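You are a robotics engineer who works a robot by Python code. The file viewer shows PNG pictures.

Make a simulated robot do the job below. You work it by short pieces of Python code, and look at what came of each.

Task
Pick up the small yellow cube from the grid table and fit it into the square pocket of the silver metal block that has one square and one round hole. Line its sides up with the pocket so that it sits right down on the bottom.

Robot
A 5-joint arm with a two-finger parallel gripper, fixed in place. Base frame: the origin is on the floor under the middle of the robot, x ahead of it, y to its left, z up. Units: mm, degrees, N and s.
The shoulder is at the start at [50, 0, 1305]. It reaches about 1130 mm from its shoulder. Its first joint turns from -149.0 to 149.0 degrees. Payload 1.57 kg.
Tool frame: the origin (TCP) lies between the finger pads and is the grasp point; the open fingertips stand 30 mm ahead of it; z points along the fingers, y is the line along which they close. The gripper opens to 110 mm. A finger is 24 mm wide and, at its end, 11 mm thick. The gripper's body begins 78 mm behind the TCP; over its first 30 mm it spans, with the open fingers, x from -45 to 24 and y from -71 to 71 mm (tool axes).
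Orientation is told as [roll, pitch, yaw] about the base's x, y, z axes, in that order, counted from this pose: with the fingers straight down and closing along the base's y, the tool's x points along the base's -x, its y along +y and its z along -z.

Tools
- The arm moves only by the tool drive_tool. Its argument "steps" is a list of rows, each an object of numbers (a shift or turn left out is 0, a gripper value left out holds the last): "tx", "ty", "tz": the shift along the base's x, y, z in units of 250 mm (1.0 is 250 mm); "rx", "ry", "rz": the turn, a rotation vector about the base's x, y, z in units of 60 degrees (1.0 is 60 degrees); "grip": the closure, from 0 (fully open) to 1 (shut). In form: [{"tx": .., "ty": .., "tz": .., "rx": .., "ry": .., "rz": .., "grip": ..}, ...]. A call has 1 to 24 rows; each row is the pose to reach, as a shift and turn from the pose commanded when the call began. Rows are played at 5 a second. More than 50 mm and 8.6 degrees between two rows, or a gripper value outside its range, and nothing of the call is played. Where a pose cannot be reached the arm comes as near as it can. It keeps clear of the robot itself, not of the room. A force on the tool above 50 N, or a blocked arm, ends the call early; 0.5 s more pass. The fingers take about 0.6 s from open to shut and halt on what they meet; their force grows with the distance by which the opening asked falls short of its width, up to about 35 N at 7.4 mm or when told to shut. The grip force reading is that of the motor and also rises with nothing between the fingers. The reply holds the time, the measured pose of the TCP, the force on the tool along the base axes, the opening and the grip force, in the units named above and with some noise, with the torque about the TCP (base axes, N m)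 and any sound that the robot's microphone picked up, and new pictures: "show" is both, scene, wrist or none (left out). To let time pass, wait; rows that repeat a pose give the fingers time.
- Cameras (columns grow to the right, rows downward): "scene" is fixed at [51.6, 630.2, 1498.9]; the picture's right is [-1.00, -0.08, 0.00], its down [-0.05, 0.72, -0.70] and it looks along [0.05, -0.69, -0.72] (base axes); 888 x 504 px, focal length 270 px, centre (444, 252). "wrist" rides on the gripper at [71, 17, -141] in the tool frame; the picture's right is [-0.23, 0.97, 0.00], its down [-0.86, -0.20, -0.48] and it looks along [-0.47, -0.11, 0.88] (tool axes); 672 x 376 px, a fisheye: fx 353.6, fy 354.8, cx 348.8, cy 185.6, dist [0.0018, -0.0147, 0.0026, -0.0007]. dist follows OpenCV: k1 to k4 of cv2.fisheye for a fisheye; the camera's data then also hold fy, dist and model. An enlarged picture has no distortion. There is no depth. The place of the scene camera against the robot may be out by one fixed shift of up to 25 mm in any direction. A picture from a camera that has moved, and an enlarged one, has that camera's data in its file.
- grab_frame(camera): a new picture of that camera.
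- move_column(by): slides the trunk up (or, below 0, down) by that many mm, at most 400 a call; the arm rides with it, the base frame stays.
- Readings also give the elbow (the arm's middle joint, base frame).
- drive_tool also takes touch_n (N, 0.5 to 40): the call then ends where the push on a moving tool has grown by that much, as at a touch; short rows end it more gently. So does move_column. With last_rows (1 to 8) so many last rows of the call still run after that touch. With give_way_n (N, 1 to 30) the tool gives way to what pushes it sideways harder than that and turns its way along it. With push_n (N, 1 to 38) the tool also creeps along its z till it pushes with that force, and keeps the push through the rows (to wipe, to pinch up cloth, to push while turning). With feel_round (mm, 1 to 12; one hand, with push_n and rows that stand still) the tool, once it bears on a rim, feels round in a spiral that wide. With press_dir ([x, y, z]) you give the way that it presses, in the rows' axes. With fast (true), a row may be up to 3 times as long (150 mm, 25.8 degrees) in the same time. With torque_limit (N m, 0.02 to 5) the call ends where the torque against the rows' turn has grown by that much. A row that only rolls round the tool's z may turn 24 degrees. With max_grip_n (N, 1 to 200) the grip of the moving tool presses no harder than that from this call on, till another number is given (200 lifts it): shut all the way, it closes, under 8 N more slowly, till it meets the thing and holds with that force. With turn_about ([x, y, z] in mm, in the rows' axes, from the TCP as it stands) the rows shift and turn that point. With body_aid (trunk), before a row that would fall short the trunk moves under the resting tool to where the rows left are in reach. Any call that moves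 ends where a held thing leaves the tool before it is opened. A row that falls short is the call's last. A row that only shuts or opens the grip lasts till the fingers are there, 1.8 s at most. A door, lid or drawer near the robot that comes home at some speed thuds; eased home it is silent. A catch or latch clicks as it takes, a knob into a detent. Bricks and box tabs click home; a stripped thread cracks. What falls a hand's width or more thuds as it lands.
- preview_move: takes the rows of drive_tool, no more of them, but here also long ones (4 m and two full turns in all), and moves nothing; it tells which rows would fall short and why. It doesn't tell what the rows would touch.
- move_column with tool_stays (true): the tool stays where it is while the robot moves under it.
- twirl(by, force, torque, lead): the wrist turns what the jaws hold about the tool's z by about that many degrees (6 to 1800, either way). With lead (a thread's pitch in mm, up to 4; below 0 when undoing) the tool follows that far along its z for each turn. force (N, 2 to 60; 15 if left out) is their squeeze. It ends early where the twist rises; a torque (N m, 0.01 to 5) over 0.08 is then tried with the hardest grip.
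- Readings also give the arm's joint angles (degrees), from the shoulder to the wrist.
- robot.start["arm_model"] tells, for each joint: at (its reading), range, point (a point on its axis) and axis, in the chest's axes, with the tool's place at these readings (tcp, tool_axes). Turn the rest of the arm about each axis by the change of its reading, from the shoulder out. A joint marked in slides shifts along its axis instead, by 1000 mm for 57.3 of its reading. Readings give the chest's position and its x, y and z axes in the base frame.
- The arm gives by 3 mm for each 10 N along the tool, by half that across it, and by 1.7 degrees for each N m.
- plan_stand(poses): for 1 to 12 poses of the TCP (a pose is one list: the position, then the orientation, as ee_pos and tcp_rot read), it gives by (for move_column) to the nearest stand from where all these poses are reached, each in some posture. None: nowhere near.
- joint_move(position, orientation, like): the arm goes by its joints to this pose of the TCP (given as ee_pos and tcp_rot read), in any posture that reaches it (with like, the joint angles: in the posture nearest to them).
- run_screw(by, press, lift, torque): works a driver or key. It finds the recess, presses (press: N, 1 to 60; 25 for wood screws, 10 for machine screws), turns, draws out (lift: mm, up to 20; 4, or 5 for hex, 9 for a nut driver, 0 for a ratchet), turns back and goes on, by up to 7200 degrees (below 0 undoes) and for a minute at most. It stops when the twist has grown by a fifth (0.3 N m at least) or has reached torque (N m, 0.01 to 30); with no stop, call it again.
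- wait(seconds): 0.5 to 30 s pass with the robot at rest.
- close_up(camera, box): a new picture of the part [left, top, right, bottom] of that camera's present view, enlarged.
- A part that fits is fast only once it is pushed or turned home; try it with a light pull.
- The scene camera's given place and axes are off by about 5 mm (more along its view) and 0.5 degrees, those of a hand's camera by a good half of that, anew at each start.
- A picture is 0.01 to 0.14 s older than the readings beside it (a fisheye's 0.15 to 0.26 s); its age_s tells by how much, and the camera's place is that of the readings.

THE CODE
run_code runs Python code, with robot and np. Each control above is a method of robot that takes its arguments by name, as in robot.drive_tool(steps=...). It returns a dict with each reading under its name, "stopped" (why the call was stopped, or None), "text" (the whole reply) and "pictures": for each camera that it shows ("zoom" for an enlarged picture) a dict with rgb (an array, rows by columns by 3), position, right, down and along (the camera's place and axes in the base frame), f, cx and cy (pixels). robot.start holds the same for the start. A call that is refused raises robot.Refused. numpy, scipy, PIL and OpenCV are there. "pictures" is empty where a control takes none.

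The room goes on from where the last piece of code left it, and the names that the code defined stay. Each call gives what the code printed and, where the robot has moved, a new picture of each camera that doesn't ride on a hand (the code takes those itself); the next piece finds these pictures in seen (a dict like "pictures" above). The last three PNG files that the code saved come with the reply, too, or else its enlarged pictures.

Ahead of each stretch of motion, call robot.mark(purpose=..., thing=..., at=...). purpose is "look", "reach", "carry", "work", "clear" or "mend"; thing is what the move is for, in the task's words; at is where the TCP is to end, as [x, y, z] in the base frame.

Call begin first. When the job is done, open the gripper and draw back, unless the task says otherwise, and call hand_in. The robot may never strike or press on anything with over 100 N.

Request:
begin()

```text
The code runs in /workdir/runs/start0.
time_s: 0.0
ee_pos: [724.1, 374.9, 1067.5]
tcp_rot: [0.0, -0.1, 0.1]
contact_force: [0.3, -0.6, -0.2]
wrist_torque: [0.0, 0.0, 0.03]
grip_width: 109.9
grip_force: 0.0
joint angles: [-29.1, 0.0, 0.0, 14.5, 0.0, -90.0, 29.1]
elbow: [637.6, 328.0, 1304.9]
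trunk travel left (down, up): [-800.0, 170.0]
chest position: [0.2, -0.2, 1305.4]
chest axes: [[1.0, 0.0, -0.0001], [0.0, 1.0, 0.0], [0.0001, 0.0, 1.0]]
at 0 s; pictures: scene
```

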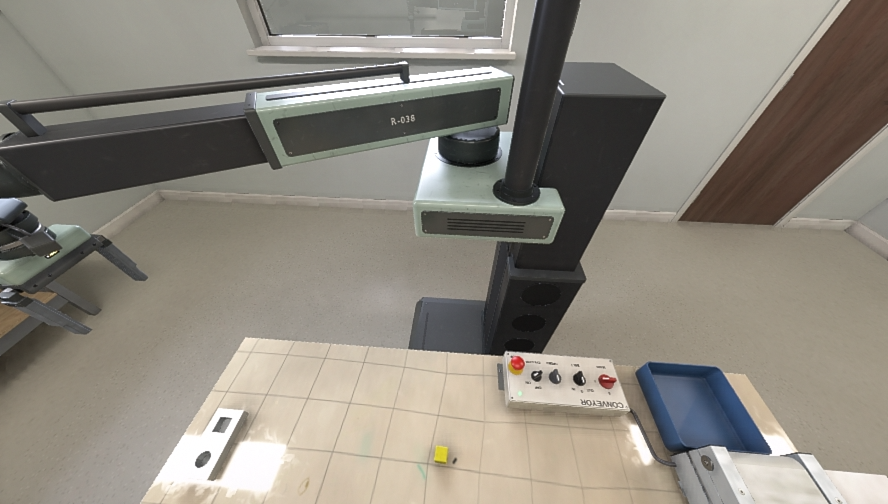

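```python
from PIL import Image
import cv2
s=robot.start
for k,v in s.items():
    if k not in('pictures',): print(k,v)
for k,v in s['pictures'].items(): print(k,{a:b for a,b in v.items() if a!='rgb'})
z1=robot.close_up(camera='scene',box=[400,420,490,485])
z2=robot.close_up(camera='scene',box=[160,395,290,495])
w=robot.grab_frame(camera='wrist')
def sv(p,n): Image.fromarray(p['rgb']).save(n)
sv(z1['pictures']['zoom'],'a.png');sv(z2['pictures']['zoom'],'b.png');sv(w['pictures']['wrist'],'c.png')
for r in (z1,z2,w):
    for k,v in r['pictures'].items(): print(k,v['rgb'].shape,{a:b for a,b in v.items() if a!='rgb'})
```

```text
stopped None
text time_s: 0.0
ee_pos: [724.1, 374.9, 1067.5]
tcp_rot: [0.0, -0.1, 0.1]
contact_force: [0.3, -0.6, -0.2]
wrist_torque: [0.0, 0.0, 0.03]
grip_width: 109.9
grip_force: 0.0
joint angles: [-29.1, 0.0, 0.0, 14.5, 0.0, -90.0, 29.1]
elbow: [637.6, 328.0, 1304.9]
trunk travel left (down, up): [-800.0, 170.0]
chest position: [0.2, -0.2, 1305.4]
chest axes: [[1.0, 0.0, -0.0001], [0.0, 1.0, 0.0], [0.0001, 0.0, 1.0]]
time_s 0.0
ee_pos [724.1, 374.9, 1067.5]
tcp_rot [0.0, -0.1, 0.1]
contact_force [0.3, -0.6, -0.2]
wrist_torque [0.0, 0.0, 0.03]
grip_width 109.9
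grip_force 0.0
joint angles [-29.1, 0.0, 0.0, 14.5, 0.0, -90.0, 29.1]
elbow [637.6, 328.0, 1304.9]
trunk travel left (down, up) [-800.0, 170.0]
chest position [0.2, -0.2, 1305.4]
chest axes [[1.0, 0.0, -0.0001], [0.0, 1.0, 0.0], [0.0001, 0.0, 1.0]]
arm_model {'at': [-29.14, 0.01, 0.0, 14.46, 0.02, -89.99, 29.13], 'range': [[-147.0, 147.0], [0.0, 0.0], [0.0, 0.0], [0.0, 22.0], [-164.0, 164.0], [-115.0, 115.0], [-172.0, 172.0]], 'point': [[49.9, -0.1, -109.8], [49.9, -0.1, 0.2], [399.3, 194.7, 0.2], [637.1, 327.4, 0.2], [637.1, 327.4, 0.2], [724.5, 376.1, 0.2], [724.5, 376.1, -64.8]], 'axis': [[0.0001, 0.0, -1.0], [0.0, 0.0, 0.0], [0.0, 0.0, 0.0], [0.8734, 0.487, 0.0001], [0.8734, 0.487, 0.0001], [0.487, -0.8734, -0.0004], [0.0, 0.0004, -1.0]], 'slides': [False, False, False, True, False, False, False], 'tcp': [724.5, 376.2, -237.8], 'tool_axes': [[-1.0, -0.0002, 0.0], [-0.0002, 1.0, 0.0004], [0.0, 0.0004, -1.0]]}
scene {'position': array([  51.6,  630.2, 1498.9]), 'right': array([-0.9971, -0.0761,  0.    ]), 'down': array([-0.0547,  0.7159, -0.6961]), 'along': array([ 0.053, -0.694, -0.718]), 'f': 270.2, 'cx': 444.0, 'cy': 252.0, 'age_s': 0.063}
wrist {'position': array([ 654.2,  393.1, 1208. ]), 'right': array([ 2.262e-01,  9.741e-01, -7.000e-04]), 'down': array([ 0.8555, -0.1982,  0.4783]), 'along': array([ 0.4658, -0.1088, -0.8782]), 'f': 353.6, 'cx': 348.8, 'cy': 185.6, 'fy': 354.8, 'dist': array([ 0.0018, -0.0147,  0.0026, -0.0007]), 'model': 'fisheye', 'age_s': 0.204}
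zoom (504, 888, 3) {'position': array([  51.6,  630.2, 1498.9]), 'right': array([-0.9971, -0.0761,  0.    ]), 'down': array([-0.0547,  0.7159, -0.6961]), 'along': array([ 0.053, -0.694, -0.718]), 'f': 2095.4, 'cx': 436.2, 'cy': -1302.6, 'age_s': 0.063}
zoom (504, 888, 3) {'position': array([  51.6,  630.2, 1498.9]), 'right': array([-0.9971, -0.0761,  0.    ]), 'down': array([-0.0547,  0.7159, -0.6961]), 'along': array([ 0.053, -0.694, -0.718]), 'f': 1362.0, 'cx': 1547.8, 'cy': -720.7, 'age_s': 0.063}
wrist (376, 672, 3) {'position': array([ 654.2,  393.1, 1208. ]), 'right': array([ 2.262e-01,  9.741e-01, -7.000e-04]), 'down': array([ 0.8555, -0.1982,  0.4783]), 'along': array([ 0.4658, -0.1088, -0.8782]), 'f': 353.6, 'cx': 348.8, 'cy': 185.6, 'fy': 354.8, 'dist': array([ 0.0018, -0.0147,  0.0026, -0.0007]), 'model': 'fisheye', 'age_s': 0.204}
at 0 s; pictures: a.png, b.png, c.png
```

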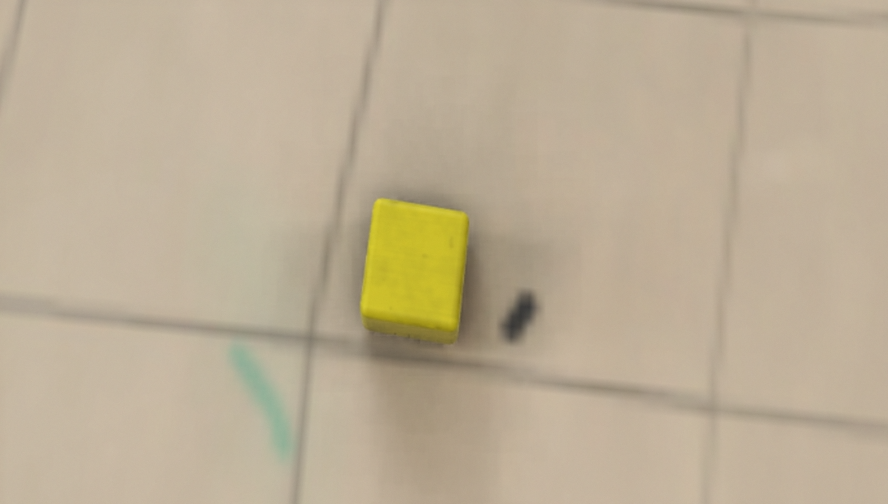

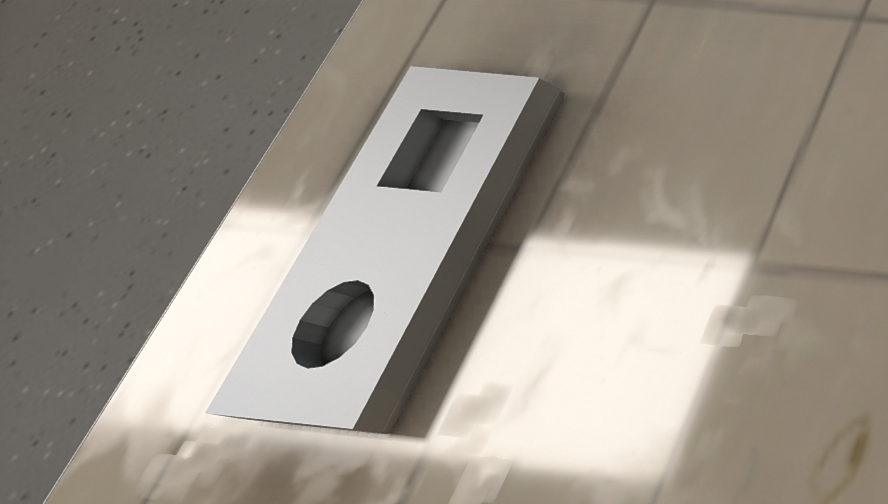

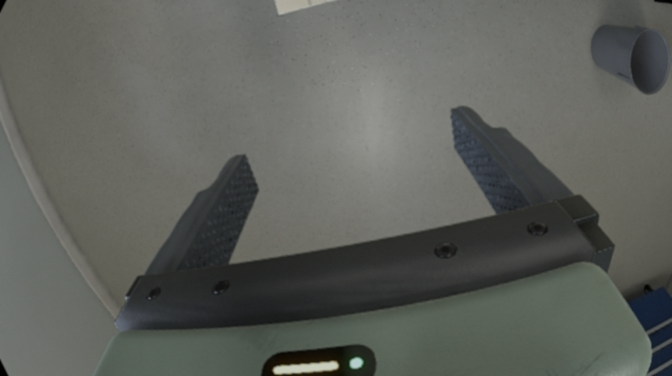

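```python
def ray(p,u,v):
    if p.get('model')=='fisheye':
        K=np.array([[p['f'],0,p['cx']],[0,p['fy'],p['cy']],[0,0,1.]])
        x,y=cv2.fisheye.undistortPoints(np.array([[[u,v]]],float),K,np.array(p['dist'],float))[0,0]
    else:
        x,y=(u-p['cx'])/p['f'],(v-p['cy'])/p.get('fy',p['f'])
    d=np.array(p['along'])+x*np.array(p['right'])+y*np.array(p['down'])
    return np.array(p['position'],float),d/np.linalg.norm(d)
def onz(p,u,v,z):
    o,d=ray(p,u,v); return o+d*(z-o[2])/d[2]
def tri(rs):
    A=np.zeros((3,3));b=np.zeros(3)
    for o,d in rs:
        M=np.eye(3)-np.outer(d,d);A+=M;b+=M@o
    X=np.linalg.solve(A,b)
    return X,[np.linalg.norm(np.cross(X-o,d)) for o,d in rs]
def proj(p,X):
    X=np.atleast_2d(X)-np.array(p['position'])
    c=np.stack([X@np.array(p['right']),X@np.array(p['down']),X@np.array(p['along'])],1)
    if p.get('model')=='fisheye':
        K=np.array([[p['f'],0,p['cx']],[0,p['fy'],p['cy']],[0,0,1.]])
        return cv2.fisheye.distortPoints((c[:,:2]/c[:,2:])[None],K,np.array(p['dist'],float))[0]
    return c[:,:2]/c[:,2:]*p['f']+[p['cx'],p['cy']]
np.set_printoptions(precision=2,suppress=True)
S=s['pictures']['scene'];W0=w['pictures']['wrist']
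print(tri([ray(S,245,338),ray(W0,279,15)]))
Z1=z1['pictures']['zoom'];Z2=z2['pictures']['zoom']
z3=robot.close_up(camera='scene',box=[215,320,335,390])['pictures']['zoom']
z4=robot.close_up(camera='wrist',box=[250,0,370,60])['pictures']['zoom']
sv(z3,'a.png');sv(z4,'b.png')
print(robot.preview_move(steps=[dict(tz=-0.1),dict(tz=-0.4),dict(tz=-0.8)])['text'])
print(robot.preview_move(steps=[dict(tx=-1,ty=0.8),dict(tx=-2.6,ty=0.64,rz=1.5)])['text'])
```

```text
(array([641.  , 313.7 , 779.33]), [np.float64(2.3576653750714742), np.float64(2.357665375071509)])
would fall short: row 1, 2, 3 (row 1: the arm can't take that pose from this posture; short by 25.0 mm and 0.0 degrees; the last pose is in reach with the trunk moved by -200.0 mm; with body_aid the robot looks for a place from which the rows are in reach)
every row is in reach
at 0 s; pictures: scene, a.png, b.png
```

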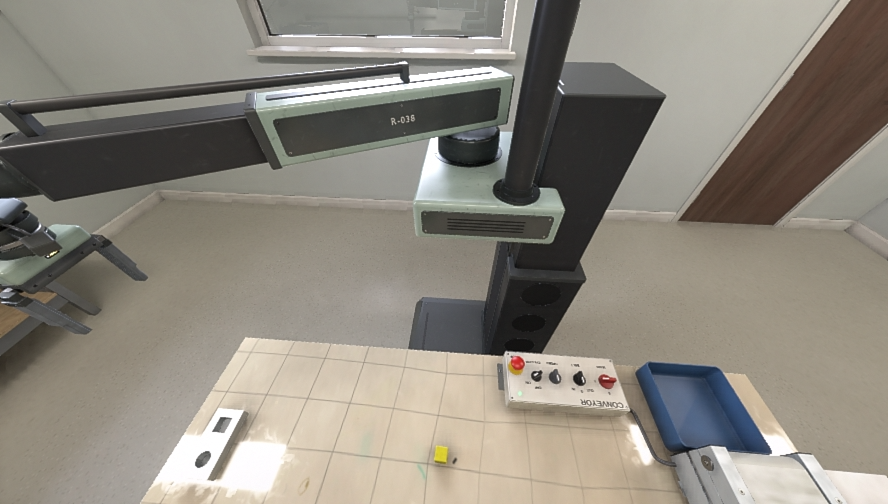

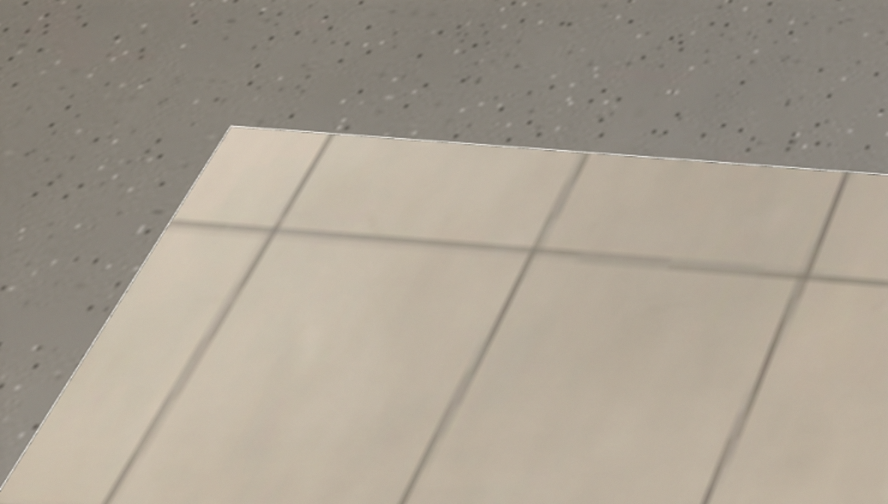

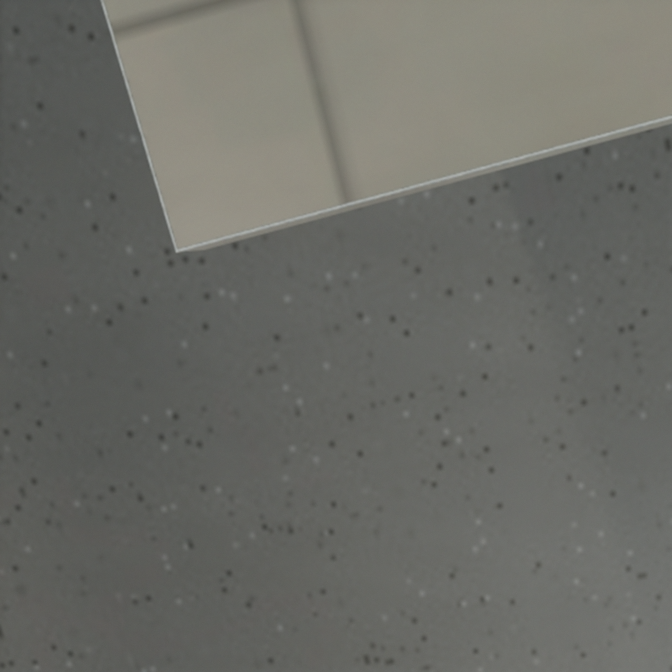

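```python
print(tri([ray(z3,231,126),ray(z4,177,250)]))
print(tri([ray(z3,172,222),ray(z4,347,203)]))
print(tri([ray(z3,332,134),ray(z4,113,33)]))
for zt in (760,780,800):
    print('zt',zt)
    c=np.array([onz(Z1,u,v,zt+25) for u,v in [(375,198),(469,211),(459,330),(361,315)]]);print(c,c.mean(0),np.linalg.norm(c-np.roll(c,1,0),axis=1))
    c=np.array([onz(Z2,u,v,zt+25) for u,v in [(421,109),(483,114),(441,192),(377,186)]]);print(c,c.mean(0),np.linalg.norm(c-np.roll(c,1,0),axis=1))
    c=np.array([onz(Z2,u,v,zt+25) for u,v in [(411,66),(539,77),(353,429),(206,413)]]);print(c,c.mean(0),np.linalg.norm(c-np.roll(c,1,0),axis=1))
print(onz(Z2,564,93,780),onz(Z2,388,433,780))
print(robot.plan_stand(poses=[[65,540,815,0,0,0],[550,527,815,0,0,0]]))
```

```text
(array([640.21, 313.37, 779.99]), [np.float64(1.4306217190521795), np.float64(1.4306217190521886)])
(array([640.12, 351.83, 779.3 ]), [np.float64(1.718122832426079), np.float64(1.7181228324261317)])
(array([599.66, 313.12, 778.79]), [np.float64(1.3346979033535167), np.float64(1.3346979033534585)])
zt 760
[[ 76.8  525.1  785.  ]
 [ 50.36 526.07 785.  ]
 [ 51.33 552.57 785.  ]
 [ 78.08 551.38 785.  ]] [ 64.14 538.78 785.  ] [26.31 26.46 26.52 26.77]
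[[579.56 508.35 785.  ]
 [549.94 508.1  785.  ]
 [549.82 538.33 785.  ]
 [579.57 538.35 785.  ]] [564.72 523.28 785.  ] [30.   29.61 30.23 29.75]
[[595.68 491.91 785.  ]
 [533.26 491.73 785.  ]
 [533.62 617.66 785.  ]
 [596.22 617.47 785.  ]] [564.7  554.69 785.  ] [125.57  62.43 125.93  62.61]
zt 780
[[ 76.1  528.04 805.  ]
 [ 50.39 528.99 805.  ]
 [ 51.34 554.75 805.  ]
 [ 77.33 553.58 805.  ]] [ 63.79 541.34 805.  ] [25.57 25.72 25.78 26.02]
[[564.77 511.76 805.  ]
 [535.98 511.52 805.  ]
 [535.86 540.91 805.  ]
 [564.78 540.92 805.  ]] [550.35 526.28 805.  ] [29.16 28.79 29.39 28.92]
[[580.44 495.78 805.  ]
 [519.77 495.61 805.  ]
 [520.11 618.01 805.  ]
 [580.97 617.83 805.  ]] [550.32 556.81 805.  ] [122.05  60.68 122.4   60.85]
zt 800
[[ 75.39 530.99 825.  ]
 [ 50.43 531.91 825.  ]
 [ 51.35 556.92 825.  ]
 [ 76.59 555.79 825.  ]] [ 63.44 543.9  825.  ] [24.83 24.98 25.03 25.27]
[[549.98 515.18 825.  ]
 [522.02 514.94 825.  ]
 [521.9  543.48 825.  ]
 [549.99 543.5  825.  ]] [535.97 529.27 825.  ] [28.32 27.96 28.54 28.08]
[[565.2  499.66 825.  ]
 [506.27 499.49 825.  ]
 [506.61 618.36 825.  ]
 [565.71 618.19 825.  ]] [535.95 558.92 825.  ] [118.53  58.93 118.88  59.1 ]
[521.12 496.21 780.  ] [522.06 617.67 780.  ]
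{'stopped': None, 'text': 'by: None', 'by': None, 'pictures': {}}
at 0 s; pictures: scene
```

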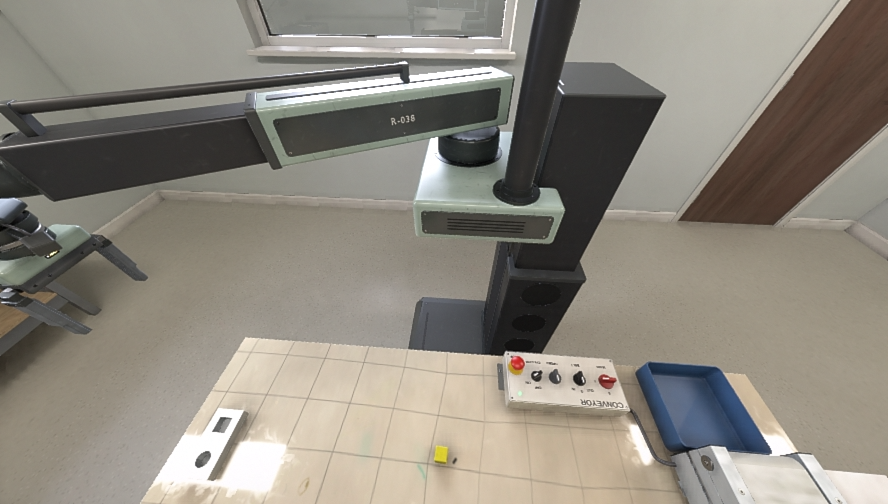

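```python
print(robot.plan_stand(poses=[[65,540,817.5,0,0,0],[550,527,817.5,0,0,0]]))
Z3=robot.close_up(camera='scene',box=[200,402,256,438])['pictures']['zoom'];sv(Z3,'a.png')
Z4=robot.close_up(camera='scene',box=[420,440,462,468])['pictures']['zoom'];sv(Z4,'b.png')
Z5=robot.close_up(camera='scene',box=[0,180,200,350])['pictures']['zoom'];sv(Z5,'c.png')
```

```text
{'stopped': None, 'text': 'by: None', 'by': None, 'pictures': {}}
at 0 s; pictures: scene, a.png, b.png, c.png
```

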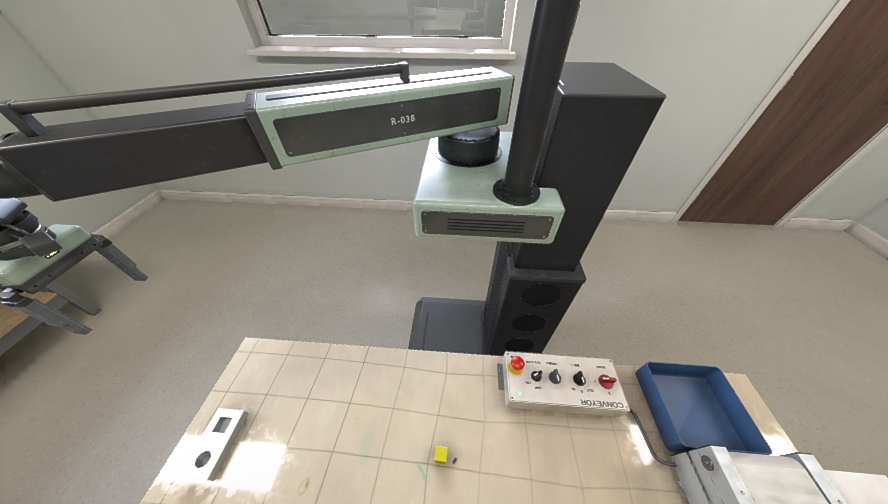

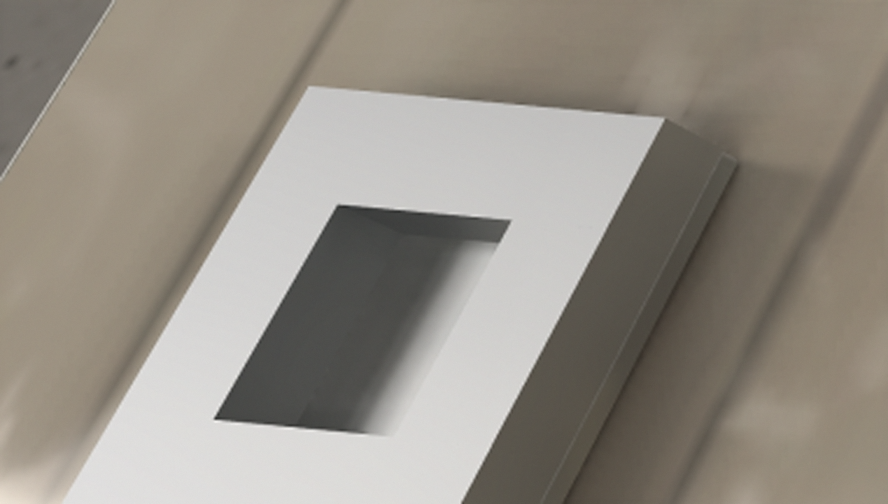

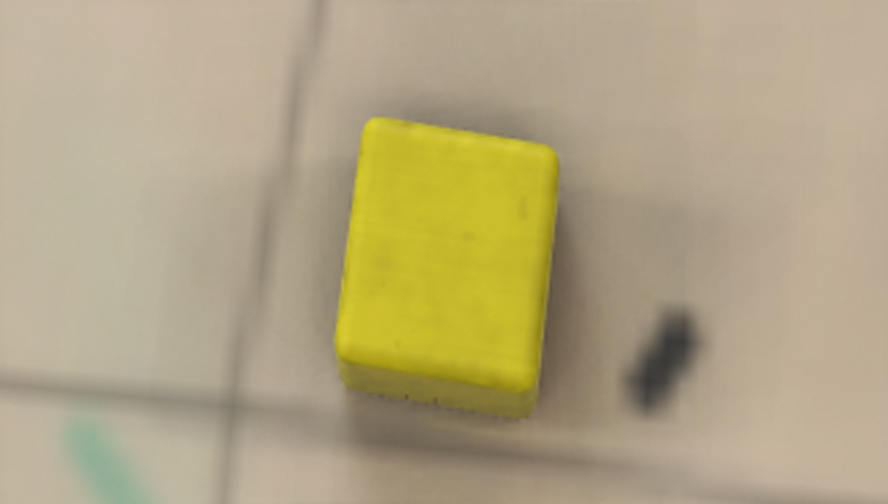

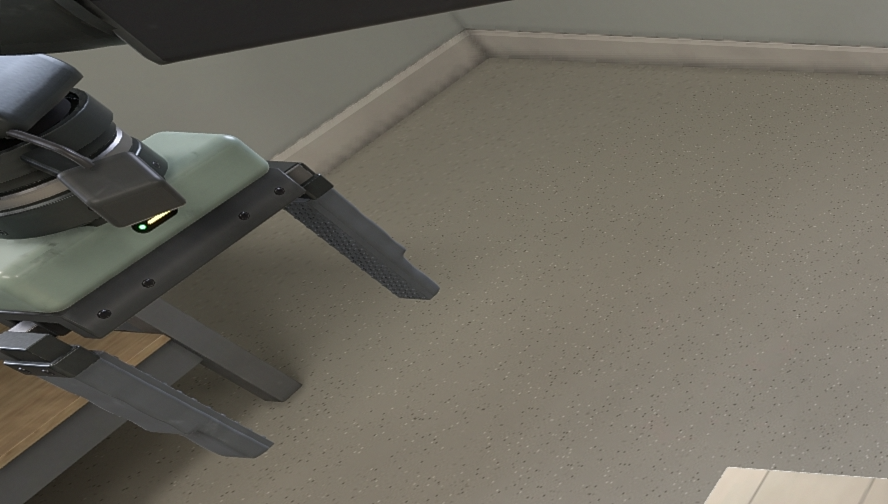

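```python
for P in ([65,540,817.5,0,0,0],[550,527,817.5,0,0,0],[65,540,867.5,0,0,0],[550,527,867.5,0,0,0],[65,540,767.5,0,0,0],[65,540,1067.5,0,0,0]):
    print(P,robot.plan_stand(poses=[P])['text'])
p0=np.array(s['ee_pos'])
for P in ([64,541,1067.5],[64,525,1067.5],[64,541,825],[550,526,825]):
    d=(np.array(P)-p0)/250
    print(P,robot.preview_move(steps=[dict(tx=-1,ty=.8),dict(tx=d[0],ty=d[1],tz=d[2])])['text'])
# heights
a=onz(Z3,665,118,804); 
for z in (778,780,782,784): print(z,a,onz(Z3,738,161,z),onz(Z3,724,154,z))
a=onz(Z3,338,205,804)
for z in (778,780,782,784): print(z,a,onz(Z3,404,235,z))
print([onz(Z3,u,v,804) for u,v in [(338,205),(512,220),(391,436),(214,419)]])
a=onz(Z4,435,378,806)
for z in (776,778,780,782): print(z,a,onz(Z4,435,405,z))
# fingertips as seen
for y in (-55,55):
  for x in (-8,8):
    print(proj(Z5,p0+[x,y,-30]),proj(W0,p0+[x,y,-30]))
```

```text
[65, 540, 817.5, 0, 0, 0] by: None
[550, 527, 817.5, 0, 0, 0] by: None
[65, 540, 867.5, 0, 0, 0] by: -200.0
[550, 527, 867.5, 0, 0, 0] by: -200.0
[65, 540, 767.5, 0, 0, 0] by: -300.0
[65, 540, 1067.5, 0, 0, 0] by: 0.0
[64, 541, 1067.5] every row is in reach
[64, 525, 1067.5] every row is in reach
[64, 541, 825] would fall short: row 2 (row 2: the arm can't take that pose from this posture; short by 476.0 mm and 0.0 degrees; no clear posture reaches the last pose from here; with body_aid the robot looks for a place from which the rows are in reach)
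[550, 526, 825] would fall short: row 2 (row 2: the arm can't take that pose from this posture; short by 259.0 mm and 0.0 degrees; no clear posture reaches the last pose from here; with body_aid the robot looks for a place from which the rows are in reach)
778 [520.38 495.73 804.  ] [521.9  495.91 778.  ] [524.85 495.09 778.  ]
780 [520.38 495.73 804.  ] [520.6  496.28 780.  ] [523.54 495.47 780.  ]
782 [520.38 495.73 804.  ] [519.29 496.65 782.  ] [522.23 495.84 782.  ]
784 [520.38 495.73 804.  ] [517.99 497.03 784.  ] [520.91 496.22 784.  ]
778 [565.48 511.63 804.  ] [570.95 510.52 778.  ]
780 [565.48 511.63 804.  ] [569.51 510.85 780.  ]
782 [565.48 511.63 804.  ] [568.07 511.18 782.  ]
784 [565.48 511.63 804.  ] [566.63 511.51 784.  ]
[array([565.48, 511.63, 804.  ]), array([536.28, 511.52, 804.  ]), array([536.89, 540.9 , 804.  ]), array([565.76, 540.87, 804.  ])]
776 [ 64.63 554.77 806.  ] [ 64.95 554.34 776.  ]
778 [ 64.63 554.77 806.  ] [ 64.91 554.55 778.  ]
780 [ 64.63 554.77 806.  ] [ 64.87 554.76 780.  ]
782 [ 64.63 554.77 806.  ] [ 64.84 554.97 782.  ]
[[436.46 299.82]] [[243.8  159.65]]
[[415.81 298.49]] [[253.53 184.89]]
[[290.33 437.67]] [[446.12 115.47]]
[[266.8  435.91]] [[449.58 143.7 ]]
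at 0 s; pictures: scene
```

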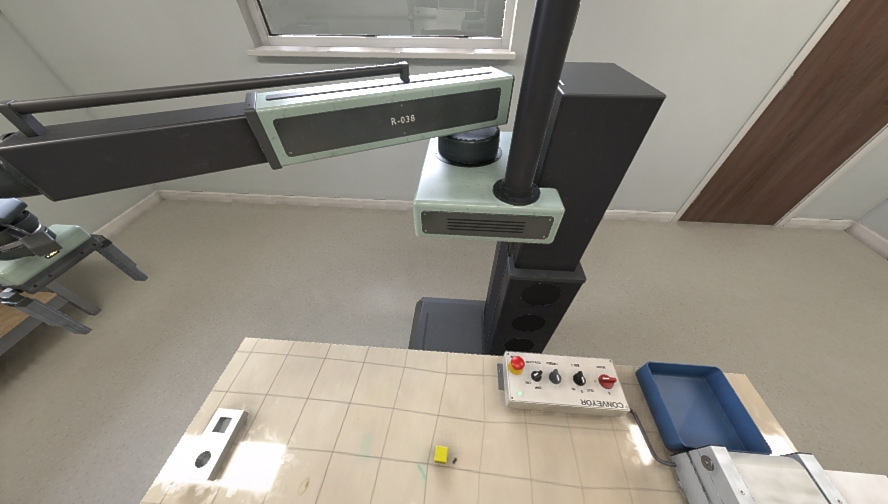

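```python
def st(r): print({k:r.get(k) for k in ('stopped','time_s','ee_pos','tcp_rot','contact_force','wrist_torque','grip_width','grip_force','joint angles','chest position')})
def arc(p,q,n,g0=None,g1=None,yaw=0):
    c=np.array([50.,0]);a=np.array(p[:2])-c;b=np.array(q[:2])-c
    r0,r1=np.linalg.norm(a),np.linalg.norm(b);t0,t1=np.arctan2(a[1],a[0]),np.arctan2(b[1],b[0])
    v=np.minimum(1,np.minimum(np.arange(1,n+1),np.arange(n,0,-1))/4.);u=np.cumsum(v)/v.sum()
    rows=[]
    for k in u:
        r=r0+(r1-r0)*k;t=t0+(t1-t0)*k
        d=c+r*np.array([np.cos(t),np.sin(t)])-np.array(p[:2])
        row=dict(tx=d[0]/250,ty=d[1]/250,rz=yaw*k/60)
        if g1 is not None: row['grip']=g0+(g1-g0)*k
        rows.append({a_:float(b_) for a_,b_ in row.items()})
    return rows
rows=arc(p0,[64,541],21,0,0.5,-2.3)
print(robot.preview_move(steps=rows)['text'], max(np.hypot(a['tx']-b['tx'],a['ty']-b['ty'])*250 for a,b in zip(rows,rows[1:])))
robot.mark(purpose='reach',thing='small yellow cube',at=[64,541,907])
r=robot.move_column(by=-160);st(r)
W1=robot.grab_frame(camera='wrist')['pictures']['wrist']
r=robot.drive_tool(steps=rows);st(r)
g=robot.grab_frame(camera='wrist');W2=g['pictures']['wrist'];print(g['text'])
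sv(W1,'a.png');sv(W2,'b.png')
```

```text
every row is in reach 44.834170842443875
{'stopped': None, 'time_s': 2.4, 'ee_pos': [723.4, 375.5, 906.9], 'tcp_rot': [0.0, -0.1, 0.1], 'contact_force': [0.7, 0.3, 0.3], 'wrist_torque': [-0.01, 0.0, 0.0], 'grip_width': 109.9, 'grip_force': 0.1, 'joint angles': [-29.1, 0.0, 0.0, 14.5, 0.0, -90.0, 29.1], 'chest position': [0.1, 0.4, 1145.9]}
{'stopped': None, 'time_s': 7.2, 'ee_pos': [63.2, 542.4, 907.0], 'tcp_rot': [-0.3, 0.2, -2.4], 'contact_force': [-0.5, 0.4, -0.1], 'wrist_torque': [0.01, 0.01, 0.01], 'grip_width': 54.0, 'grip_force': 0.1, 'joint angles': [-88.4, 0.0, 0.0, 1.3, 0.2, -90.2, 90.9], 'chest position': [-0.1, 0.4, 1145.6]}
taken
at 7 s; pictures: scene, a.png, b.png
```

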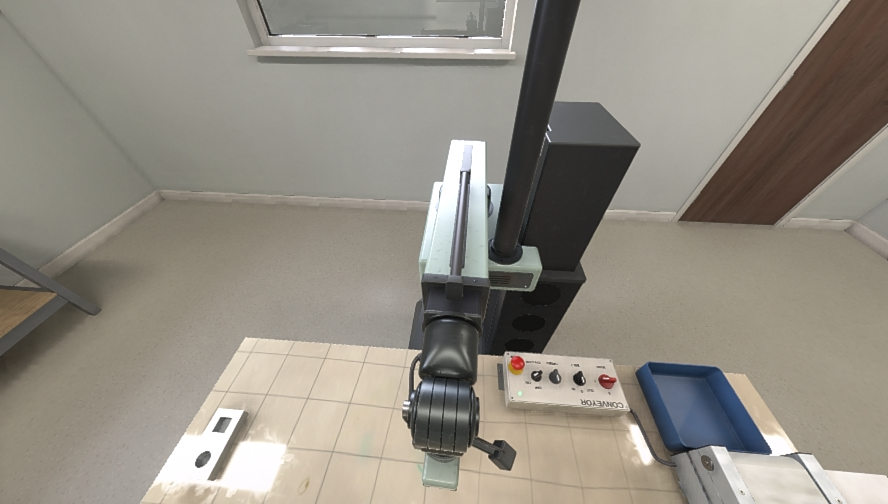

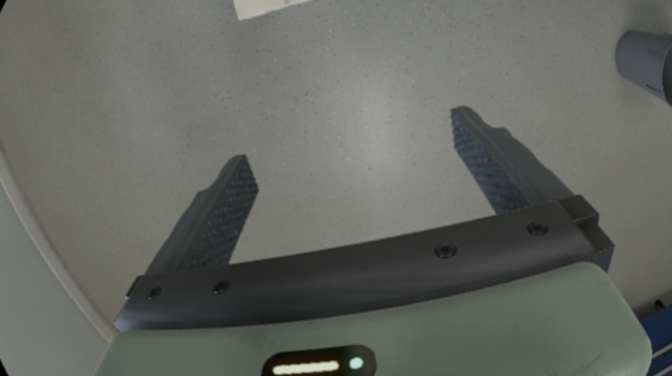

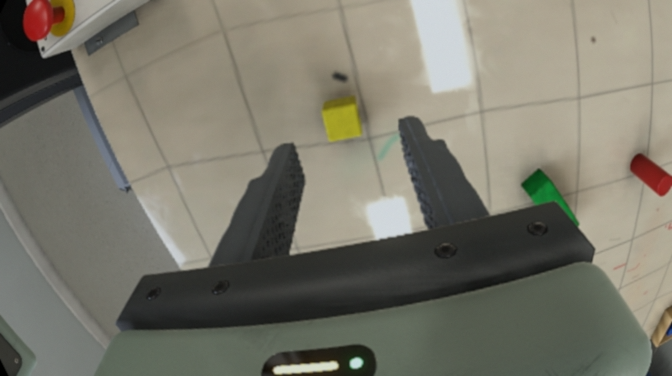

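```python
R2=r
C2=robot.close_up(camera='wrist',box=[305,80,385,160])['pictures']['zoom'];sv(C2,'a.png')
F2=robot.close_up(camera='wrist',box=[255,60,445,250])['pictures']['zoom'];sv(F2,'b.png')
for p in (W2,C2,F2):print({a:b for a,b in p.items() if a!='rgb'})
print(tri([ray(z4,177,250),ray(W1,240,20)]))
print(tri([ray(Z4,664,360),ray(W2,340,76)]))
```

```text
{'position': array([  -4.3,  563.4, 1048.3]), 'right': array([ 0.27,  0.96, -0.01]), 'down': array([ 0.85, -0.23,  0.48]), 'along': array([ 0.46, -0.13, -0.88]), 'f': 353.6, 'cx': 348.8, 'cy': 185.6, 'fy': 354.8, 'dist': array([ 0.  , -0.01,  0.  , -0.  ]), 'model': 'fisheye', 'age_s': 0.181}
{'position': array([  -4.3,  563.4, 1048.3]), 'right': array([ 0.27,  0.96, -0.01]), 'down': array([ 0.85, -0.23,  0.48]), 'along': array([ 0.46, -0.13, -0.88]), 'f': 2506.8, 'cx': 363.8, 'cy': 813.0, 'age_s': 0.181}
{'position': array([  -4.3,  563.4, 1048.3]), 'right': array([ 0.27,  0.96, -0.01]), 'down': array([ 0.85, -0.23,  0.48]), 'along': array([ 0.46, -0.13, -0.88]), 'f': 1166.9, 'cx': 331.4, 'cy': 447.7, 'age_s': 0.181}
(array([639.09, 308.24, 760.24]), [np.float64(0.05771146758419932), np.float64(0.0577114675841832)])
(array([ 36.39, 548.  , 812.61]), [np.float64(3.5192970992501866), np.float64(3.519297099250111)])
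at 7 s; pictures: a.png, b.png
```

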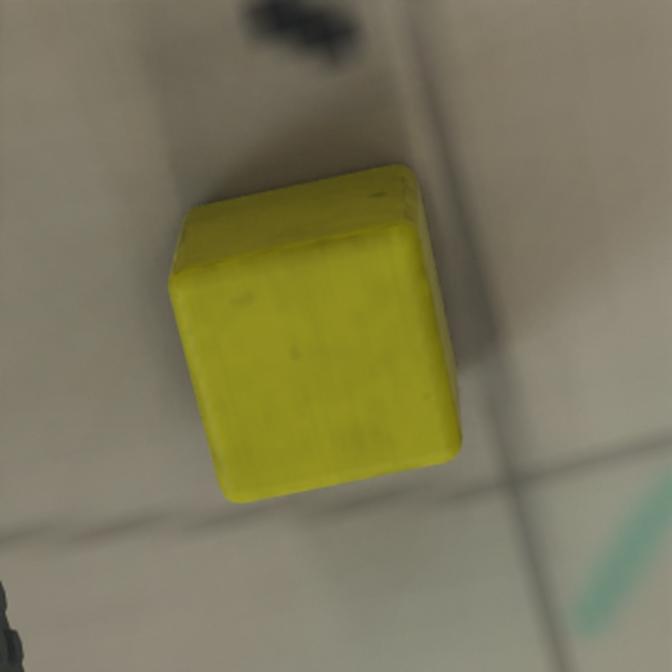

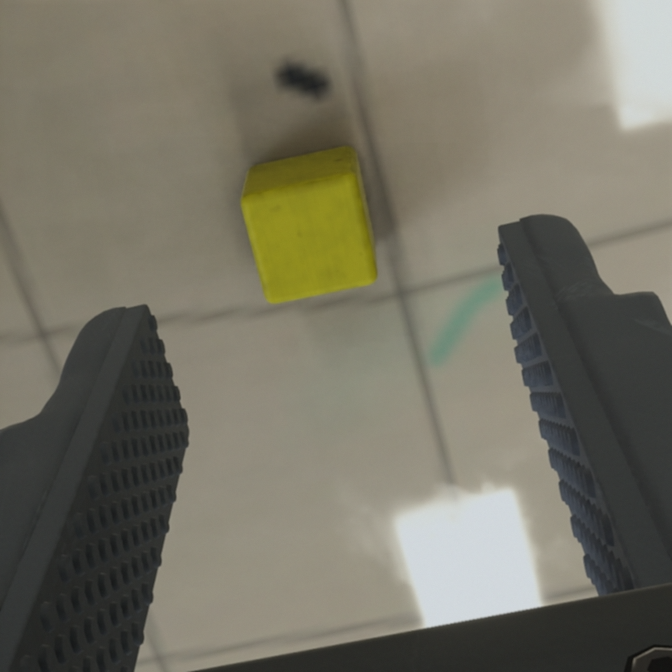

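```python
def ortho(p,z,x0,x1,y0,y1,res=1.):
    xs=np.arange(x0,x1,res);ys=np.arange(y0,y1,res)
    X,Y=np.meshgrid(xs,ys)
    uv=proj(p,np.stack([X.ravel(),Y.ravel(),np.full(X.size,z,float)],1)).reshape(X.shape+(2,)).astype(np.float32)
    return cv2.remap(p['rgb'],uv[...,0],uv[...,1],cv2.INTER_CUBIC)
A=ortho(S,780,-130,320,290,690);B=ortho(W2,780,-130,320,290,690)
Image.fromarray(np.hstack([A,B])).resize((1800,800)).save('a.png')
print('scene',onz(Z1,311,341,780),onz(Z1,713,407,780),onz(Z1,750,12,780),onz(Z4,664,360,780),onz(z3,231,126,780))
for z in (770,780,790):
    print(z,[onz(W2,u,v,z) for u,v in [(168,166),(263,151),(368,138),(480,114),(579,97)]],onz(F2,303,79,z),onz(z4,177,250,z),onz(W1,240,20,z))
    c=np.array([onz(C2,u,v,z+25) for u,v in [(165,272),(415,221),(466,458),(226,507)]]);print(c,c.mean(0),np.linalg.norm(c-np.roll(c,1,0),axis=1))
```

```text
scene [ 91.22 557.45 780.  ] [-17.36 563.14 780.  ] [-29.73 470.66 780.  ] [ 35.04 547.75 780.  ] [640.38 314.84 780.  ]
770 [array([ 74.25, 360.56, 770.  ]), array([ 87.98, 458.62, 770.  ]), array([101.43, 549.16, 770.  ]), array([103.98, 647.73, 770.  ]), array([108.08, 751.46, 770.  ])] [ 45.44 541.23 770.  ] [639.47 310.08 770.  ] [639.54 311.17 770.  ]
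[[ 61.26 522.52 795.  ]
 [ 63.04 548.69 795.  ]
 [ 89.14 547.3  795.  ]
 [ 87.63 520.97 795.  ]] [ 75.27 534.87 795.  ] [26.41 26.23 26.13 26.38]
780 [array([ 71.43, 367.85, 780.  ]), array([ 84.67, 462.39, 780.  ]), array([ 97.63, 549.67, 780.  ]), array([100.09, 644.7 , 780.  ]), array([104.04, 744.7 , 780.  ])] [ 43.65 542.03 780.  ] [639.81 311.97 780.  ] [640.07 314.17 780.  ]
[[ 58.68 524.13 805.  ]
 [ 60.39 549.27 805.  ]
 [ 85.45 547.94 805.  ]
 [ 84.   522.64 805.  ]] [ 72.13 536.   805.  ] [25.37 25.19 25.1  25.34]
790 [array([ 68.6 , 375.14, 790.  ]), array([ 81.35, 466.15, 790.  ]), array([ 93.83, 550.18, 790.  ]), array([ 96.2 , 641.67, 790.  ]), array([100.  , 737.95, 790.  ])] [ 41.86 542.82 790.  ] [640.15 313.87 790.  ] [640.59 317.16 790.  ]
[[ 56.09 525.75 815.  ]
 [ 57.73 549.85 815.  ]
 [ 81.76 548.57 815.  ]
 [ 80.37 524.32 815.  ]] [ 68.99 537.12 815.  ] [24.32 24.16 24.07 24.3 ]
at 7 s; pictures: a.png
```

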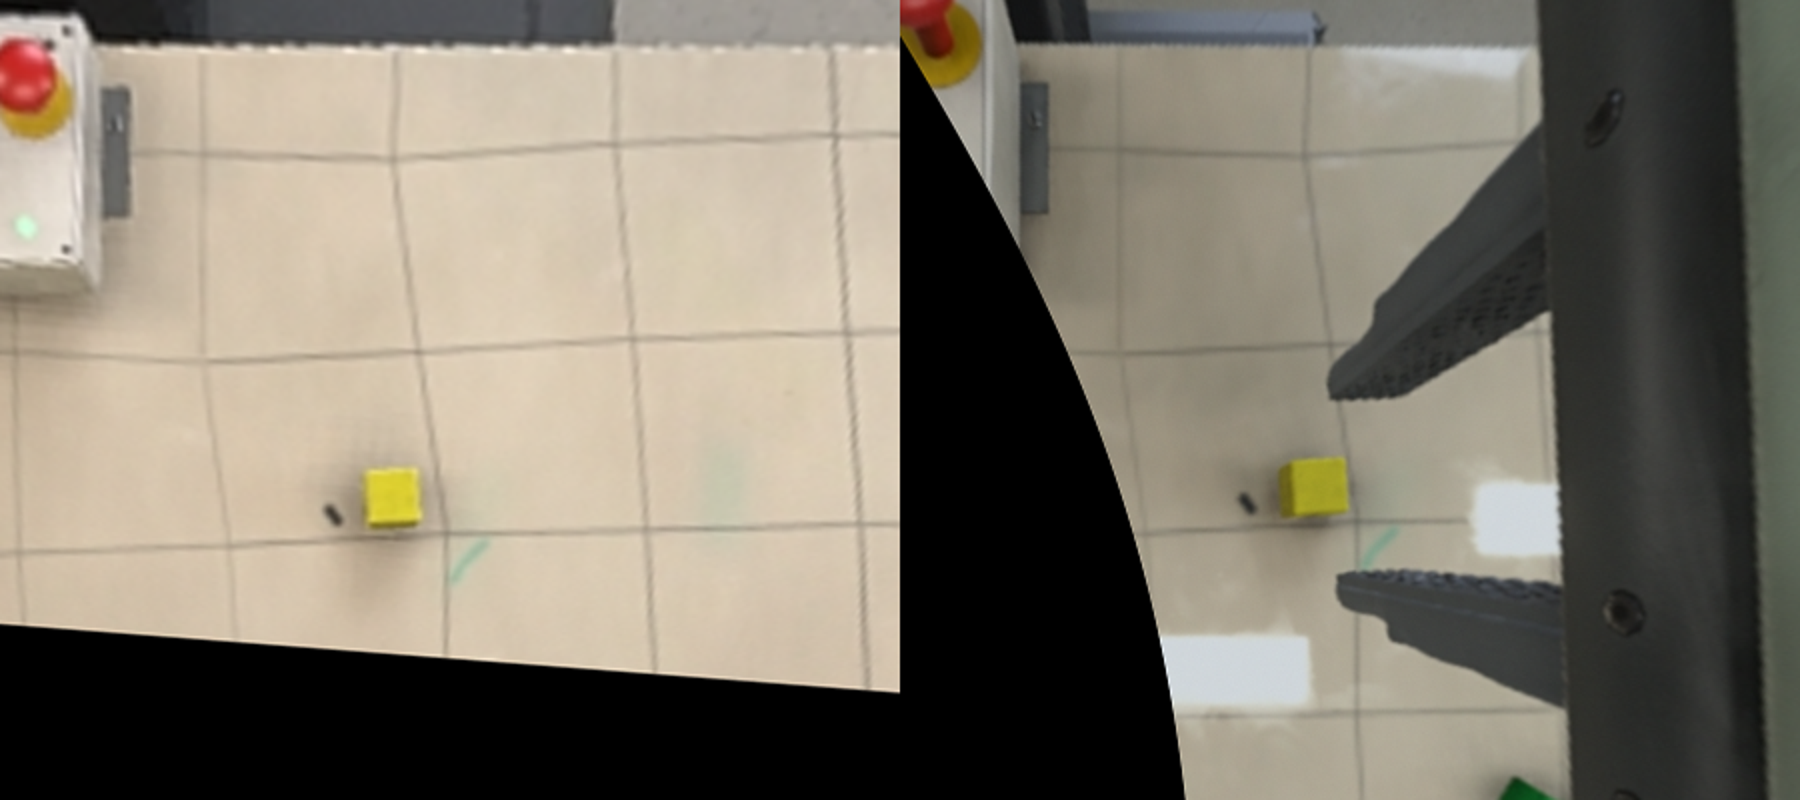

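```python
from scipy.spatial.transform import Rotation as Rot
np.set_printoptions(precision=3,suppress=True)
FL=robot.close_up(camera='wrist',box=[260,130,330,200])['pictures']['zoom']
FR=robot.close_up(camera='wrist',box=[378,105,448,175])['pictures']['zoom']
def br(a,g=0.55): return (255*(a/255.)**g).astype(np.uint8)
Image.fromarray(br(FL['rgb'])).save('a.png');Image.fromarray(br(FR['rgb'])).save('b.png')
def handcam(p,r):
    # camera data in a hand frame (base-like axes, origin at TCP)
    Rm=Rot.from_euler('xyz',r['tcp_rot'],degrees=True).as_matrix()
    q=dict(p);q['position']=Rm.T@(np.array(p['position'])-r['ee_pos'])
    for k in('right','down','along'):q[k]=Rm.T@np.array(p[k])
    return q
for p,r_ in((W0,s),(W2,R2)):
    h=handcam(p,r_);print([h[k] for k in('position','right','down','along')])
```

```text
[array([-69.623,  18.322, 140.622]), array([ 0.228,  0.974, -0.001]), array([ 0.856, -0.2  ,  0.477]), array([ 0.464, -0.11 , -0.879])]
[array([-68.813,  17.416, 141.154]), array([0.229, 0.973, 0.001]), array([ 0.854, -0.201,  0.479]), array([ 0.466, -0.109, -0.878])]
at 7 s; pictures: a.png, b.png
```

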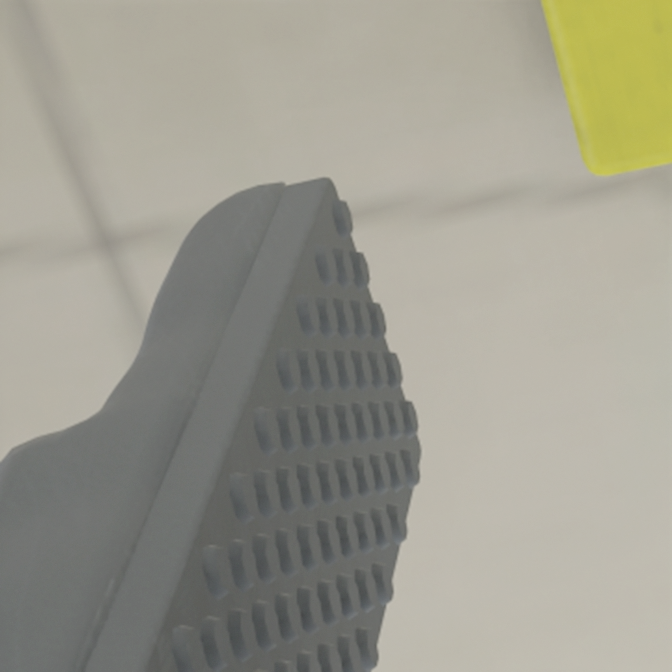

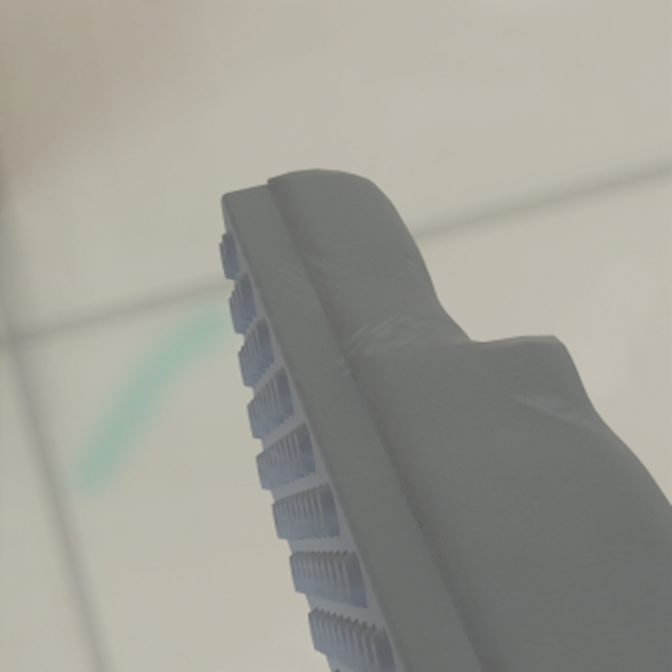

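```python
from scipy.optimize import least_squares
from scipy.spatial import ConvexHull
hl=handcam(FL,R2);hr=handcam(FR,R2)
for z in (-28,-30,-32):
    print(z,onz(hl,329,177,z),onz(hl,419,462,z),onz(hr,222,194,z))
print('world',onz(FL,329,177,877),onz(FL,419,462,877),onz(FR,222,194,877))
def ymask(p):
    a=cv2.GaussianBlur(p['rgb'],(0,0),1).astype(float)
    sat=1-a[...,2]/(0.5*(a[...,0]+a[...,1])+1)
    m=((sat>0.5)&(a[...,1]>25)).astype(np.uint8)
    n,l,stt,_=cv2.connectedComponentsWithStats(m);i=1+np.argmax(stt[1:,4])
    return (l==i).astype(np.uint8)
def ycont(p):
    c,_=cv2.findContours(ymask(p),cv2.RETR_EXTERNAL,cv2.CHAIN_APPROX_NONE);return max(c,key=len)[:,0].astype(float)
i=np.arange(300)+.5;ph=np.arccos(1-2*i/300);th=np.pi*(1+5**.5)*i
SPH=np.stack([np.cos(th)*np.sin(ph),np.sin(th)*np.sin(ph),np.cos(ph)],1)
COR=np.array([[a,b,c] for a in(-1,1) for b in(-1,1) for c in(-1,1)],float)
def cubepts(c,rot,sz,rad=1.6):
    P=(COR[:,None]*(np.array(sz)/2-rad)+SPH[None]*rad).reshape(-1,3)
    return P@Rot.from_euler('xyz',rot,degrees=True).as_matrix().T+c
def silres(p,pts,P):
    H=ConvexHull(proj(p,P)).equations
    return (pts@H[:,:2].T+H[:,2]).max(1)
k2=ycont(C2)[::4];k4=ycont(Z4)[::4]
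f=least_squares(lambda x:silres(C2,k2,cubepts([x[0],x[1],777+x[5]/2],[0,0,x[2]],[x[3],x[3],x[5]],x[4])),[73,536,-3,25.5,1.6,25.5],loss='soft_l1');print(f.x,f.fun.std())
f=least_squares(lambda x:silres(Z4,k4,cubepts([x[0],x[1],780+x[3]/2],[0,0,x[2]],x[3],x[4])),[64,541,-3,25.5,1.6],loss='soft_l1');print(f.x,f.fun.std())
```

```text
-28 [-10.171 -25.612 -28.   ] [ 13.643 -25.952 -28.   ] [-10.094  29.374 -28.   ]
-30 [ -9.477 -26.121 -30.   ] [ 14.618 -26.465 -30.   ] [ -9.4    29.516 -30.   ]
-32 [ -8.784 -26.629 -32.   ] [ 15.593 -26.978 -32.   ] [ -8.706  29.657 -32.   ]
world [ 52.583 516.5   877.   ] [ 76.628 515.169 877.   ] [ 54.891 572.124 877.   ]
[ 72.704 535.447  -3.426  25.057   1.561  27.514] 0.9983091396033602
[ 64.127 541.496  -3.518  26.239   2.48 ] 0.4962606803035137
at 7 s; pictures: none, as the robot has not moved
```

```python
robot.mark(purpose='reach',thing='small yellow cube',at=[70.5,534,826])
def lin(dx,dy,yaw=0,n=2,**k):
    return [dict(tx=dx*i/n/250,ty=dy*i/n/250,rz=yaw*i/n/60,**k) for i in range(1,n+1)]
r=robot.drive_tool(steps=lin(7.3,-8.1,-1.0));st(r)
r=robot.move_column(by=-67);st(r);R3=r
W3=robot.grab_frame(camera='wrist')['pictures']['wrist']
u,v=proj(W3,[73,535.5,790])[0]
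C3=robot.close_up(camera='wrist',box=[u-50,v-50,u+50,v+50])['pictures']['zoom'];sv(C3,'a.png')
F3=robot.close_up(camera='wrist',box=[255,60,445,250])['pictures']['zoom'];sv(F3,'b.png')
print(C3['position'],F3['position'],W3['position'])
```

```text
{'stopped': None, 'time_s': 8.0, 'ee_pos': [71.9, 534.3, 906.6], 'tcp_rot': [-0.2, 0.2, -3.0], 'contact_force': [0.2, -0.2, -0.5], 'wrist_torque': [0.0, 0.02, 0.01], 'grip_width': 54.0, 'grip_force': 0.1, 'joint angles': [-87.6, 0.0, 0.0, 0.9, 0.2, -90.2, 90.6], 'chest position': [-0.1, 0.4, 1145.6]}
{'stopped': None, 'time_s': 9.3, 'ee_pos': [71.0, 534.3, 839.8], 'tcp_rot': [-0.2, 0.2, -3.0], 'contact_force': [0.5, 0.1, 0.4], 'wrist_torque': [0.0, 0.02, 0.01], 'grip_width': 54.0, 'grip_force': 0.0, 'joint angles': [-87.6, 0.0, 0.0, 0.9, 0.2, -90.2, 90.6], 'chest position': [0.9, 0.6, 1077.6]}
[  2.4 554.5 982.5] [  2.4 554.5 982.5] [  2.4 554.5 982.5]
at 9 s; pictures: scene, a.png, b.png
```

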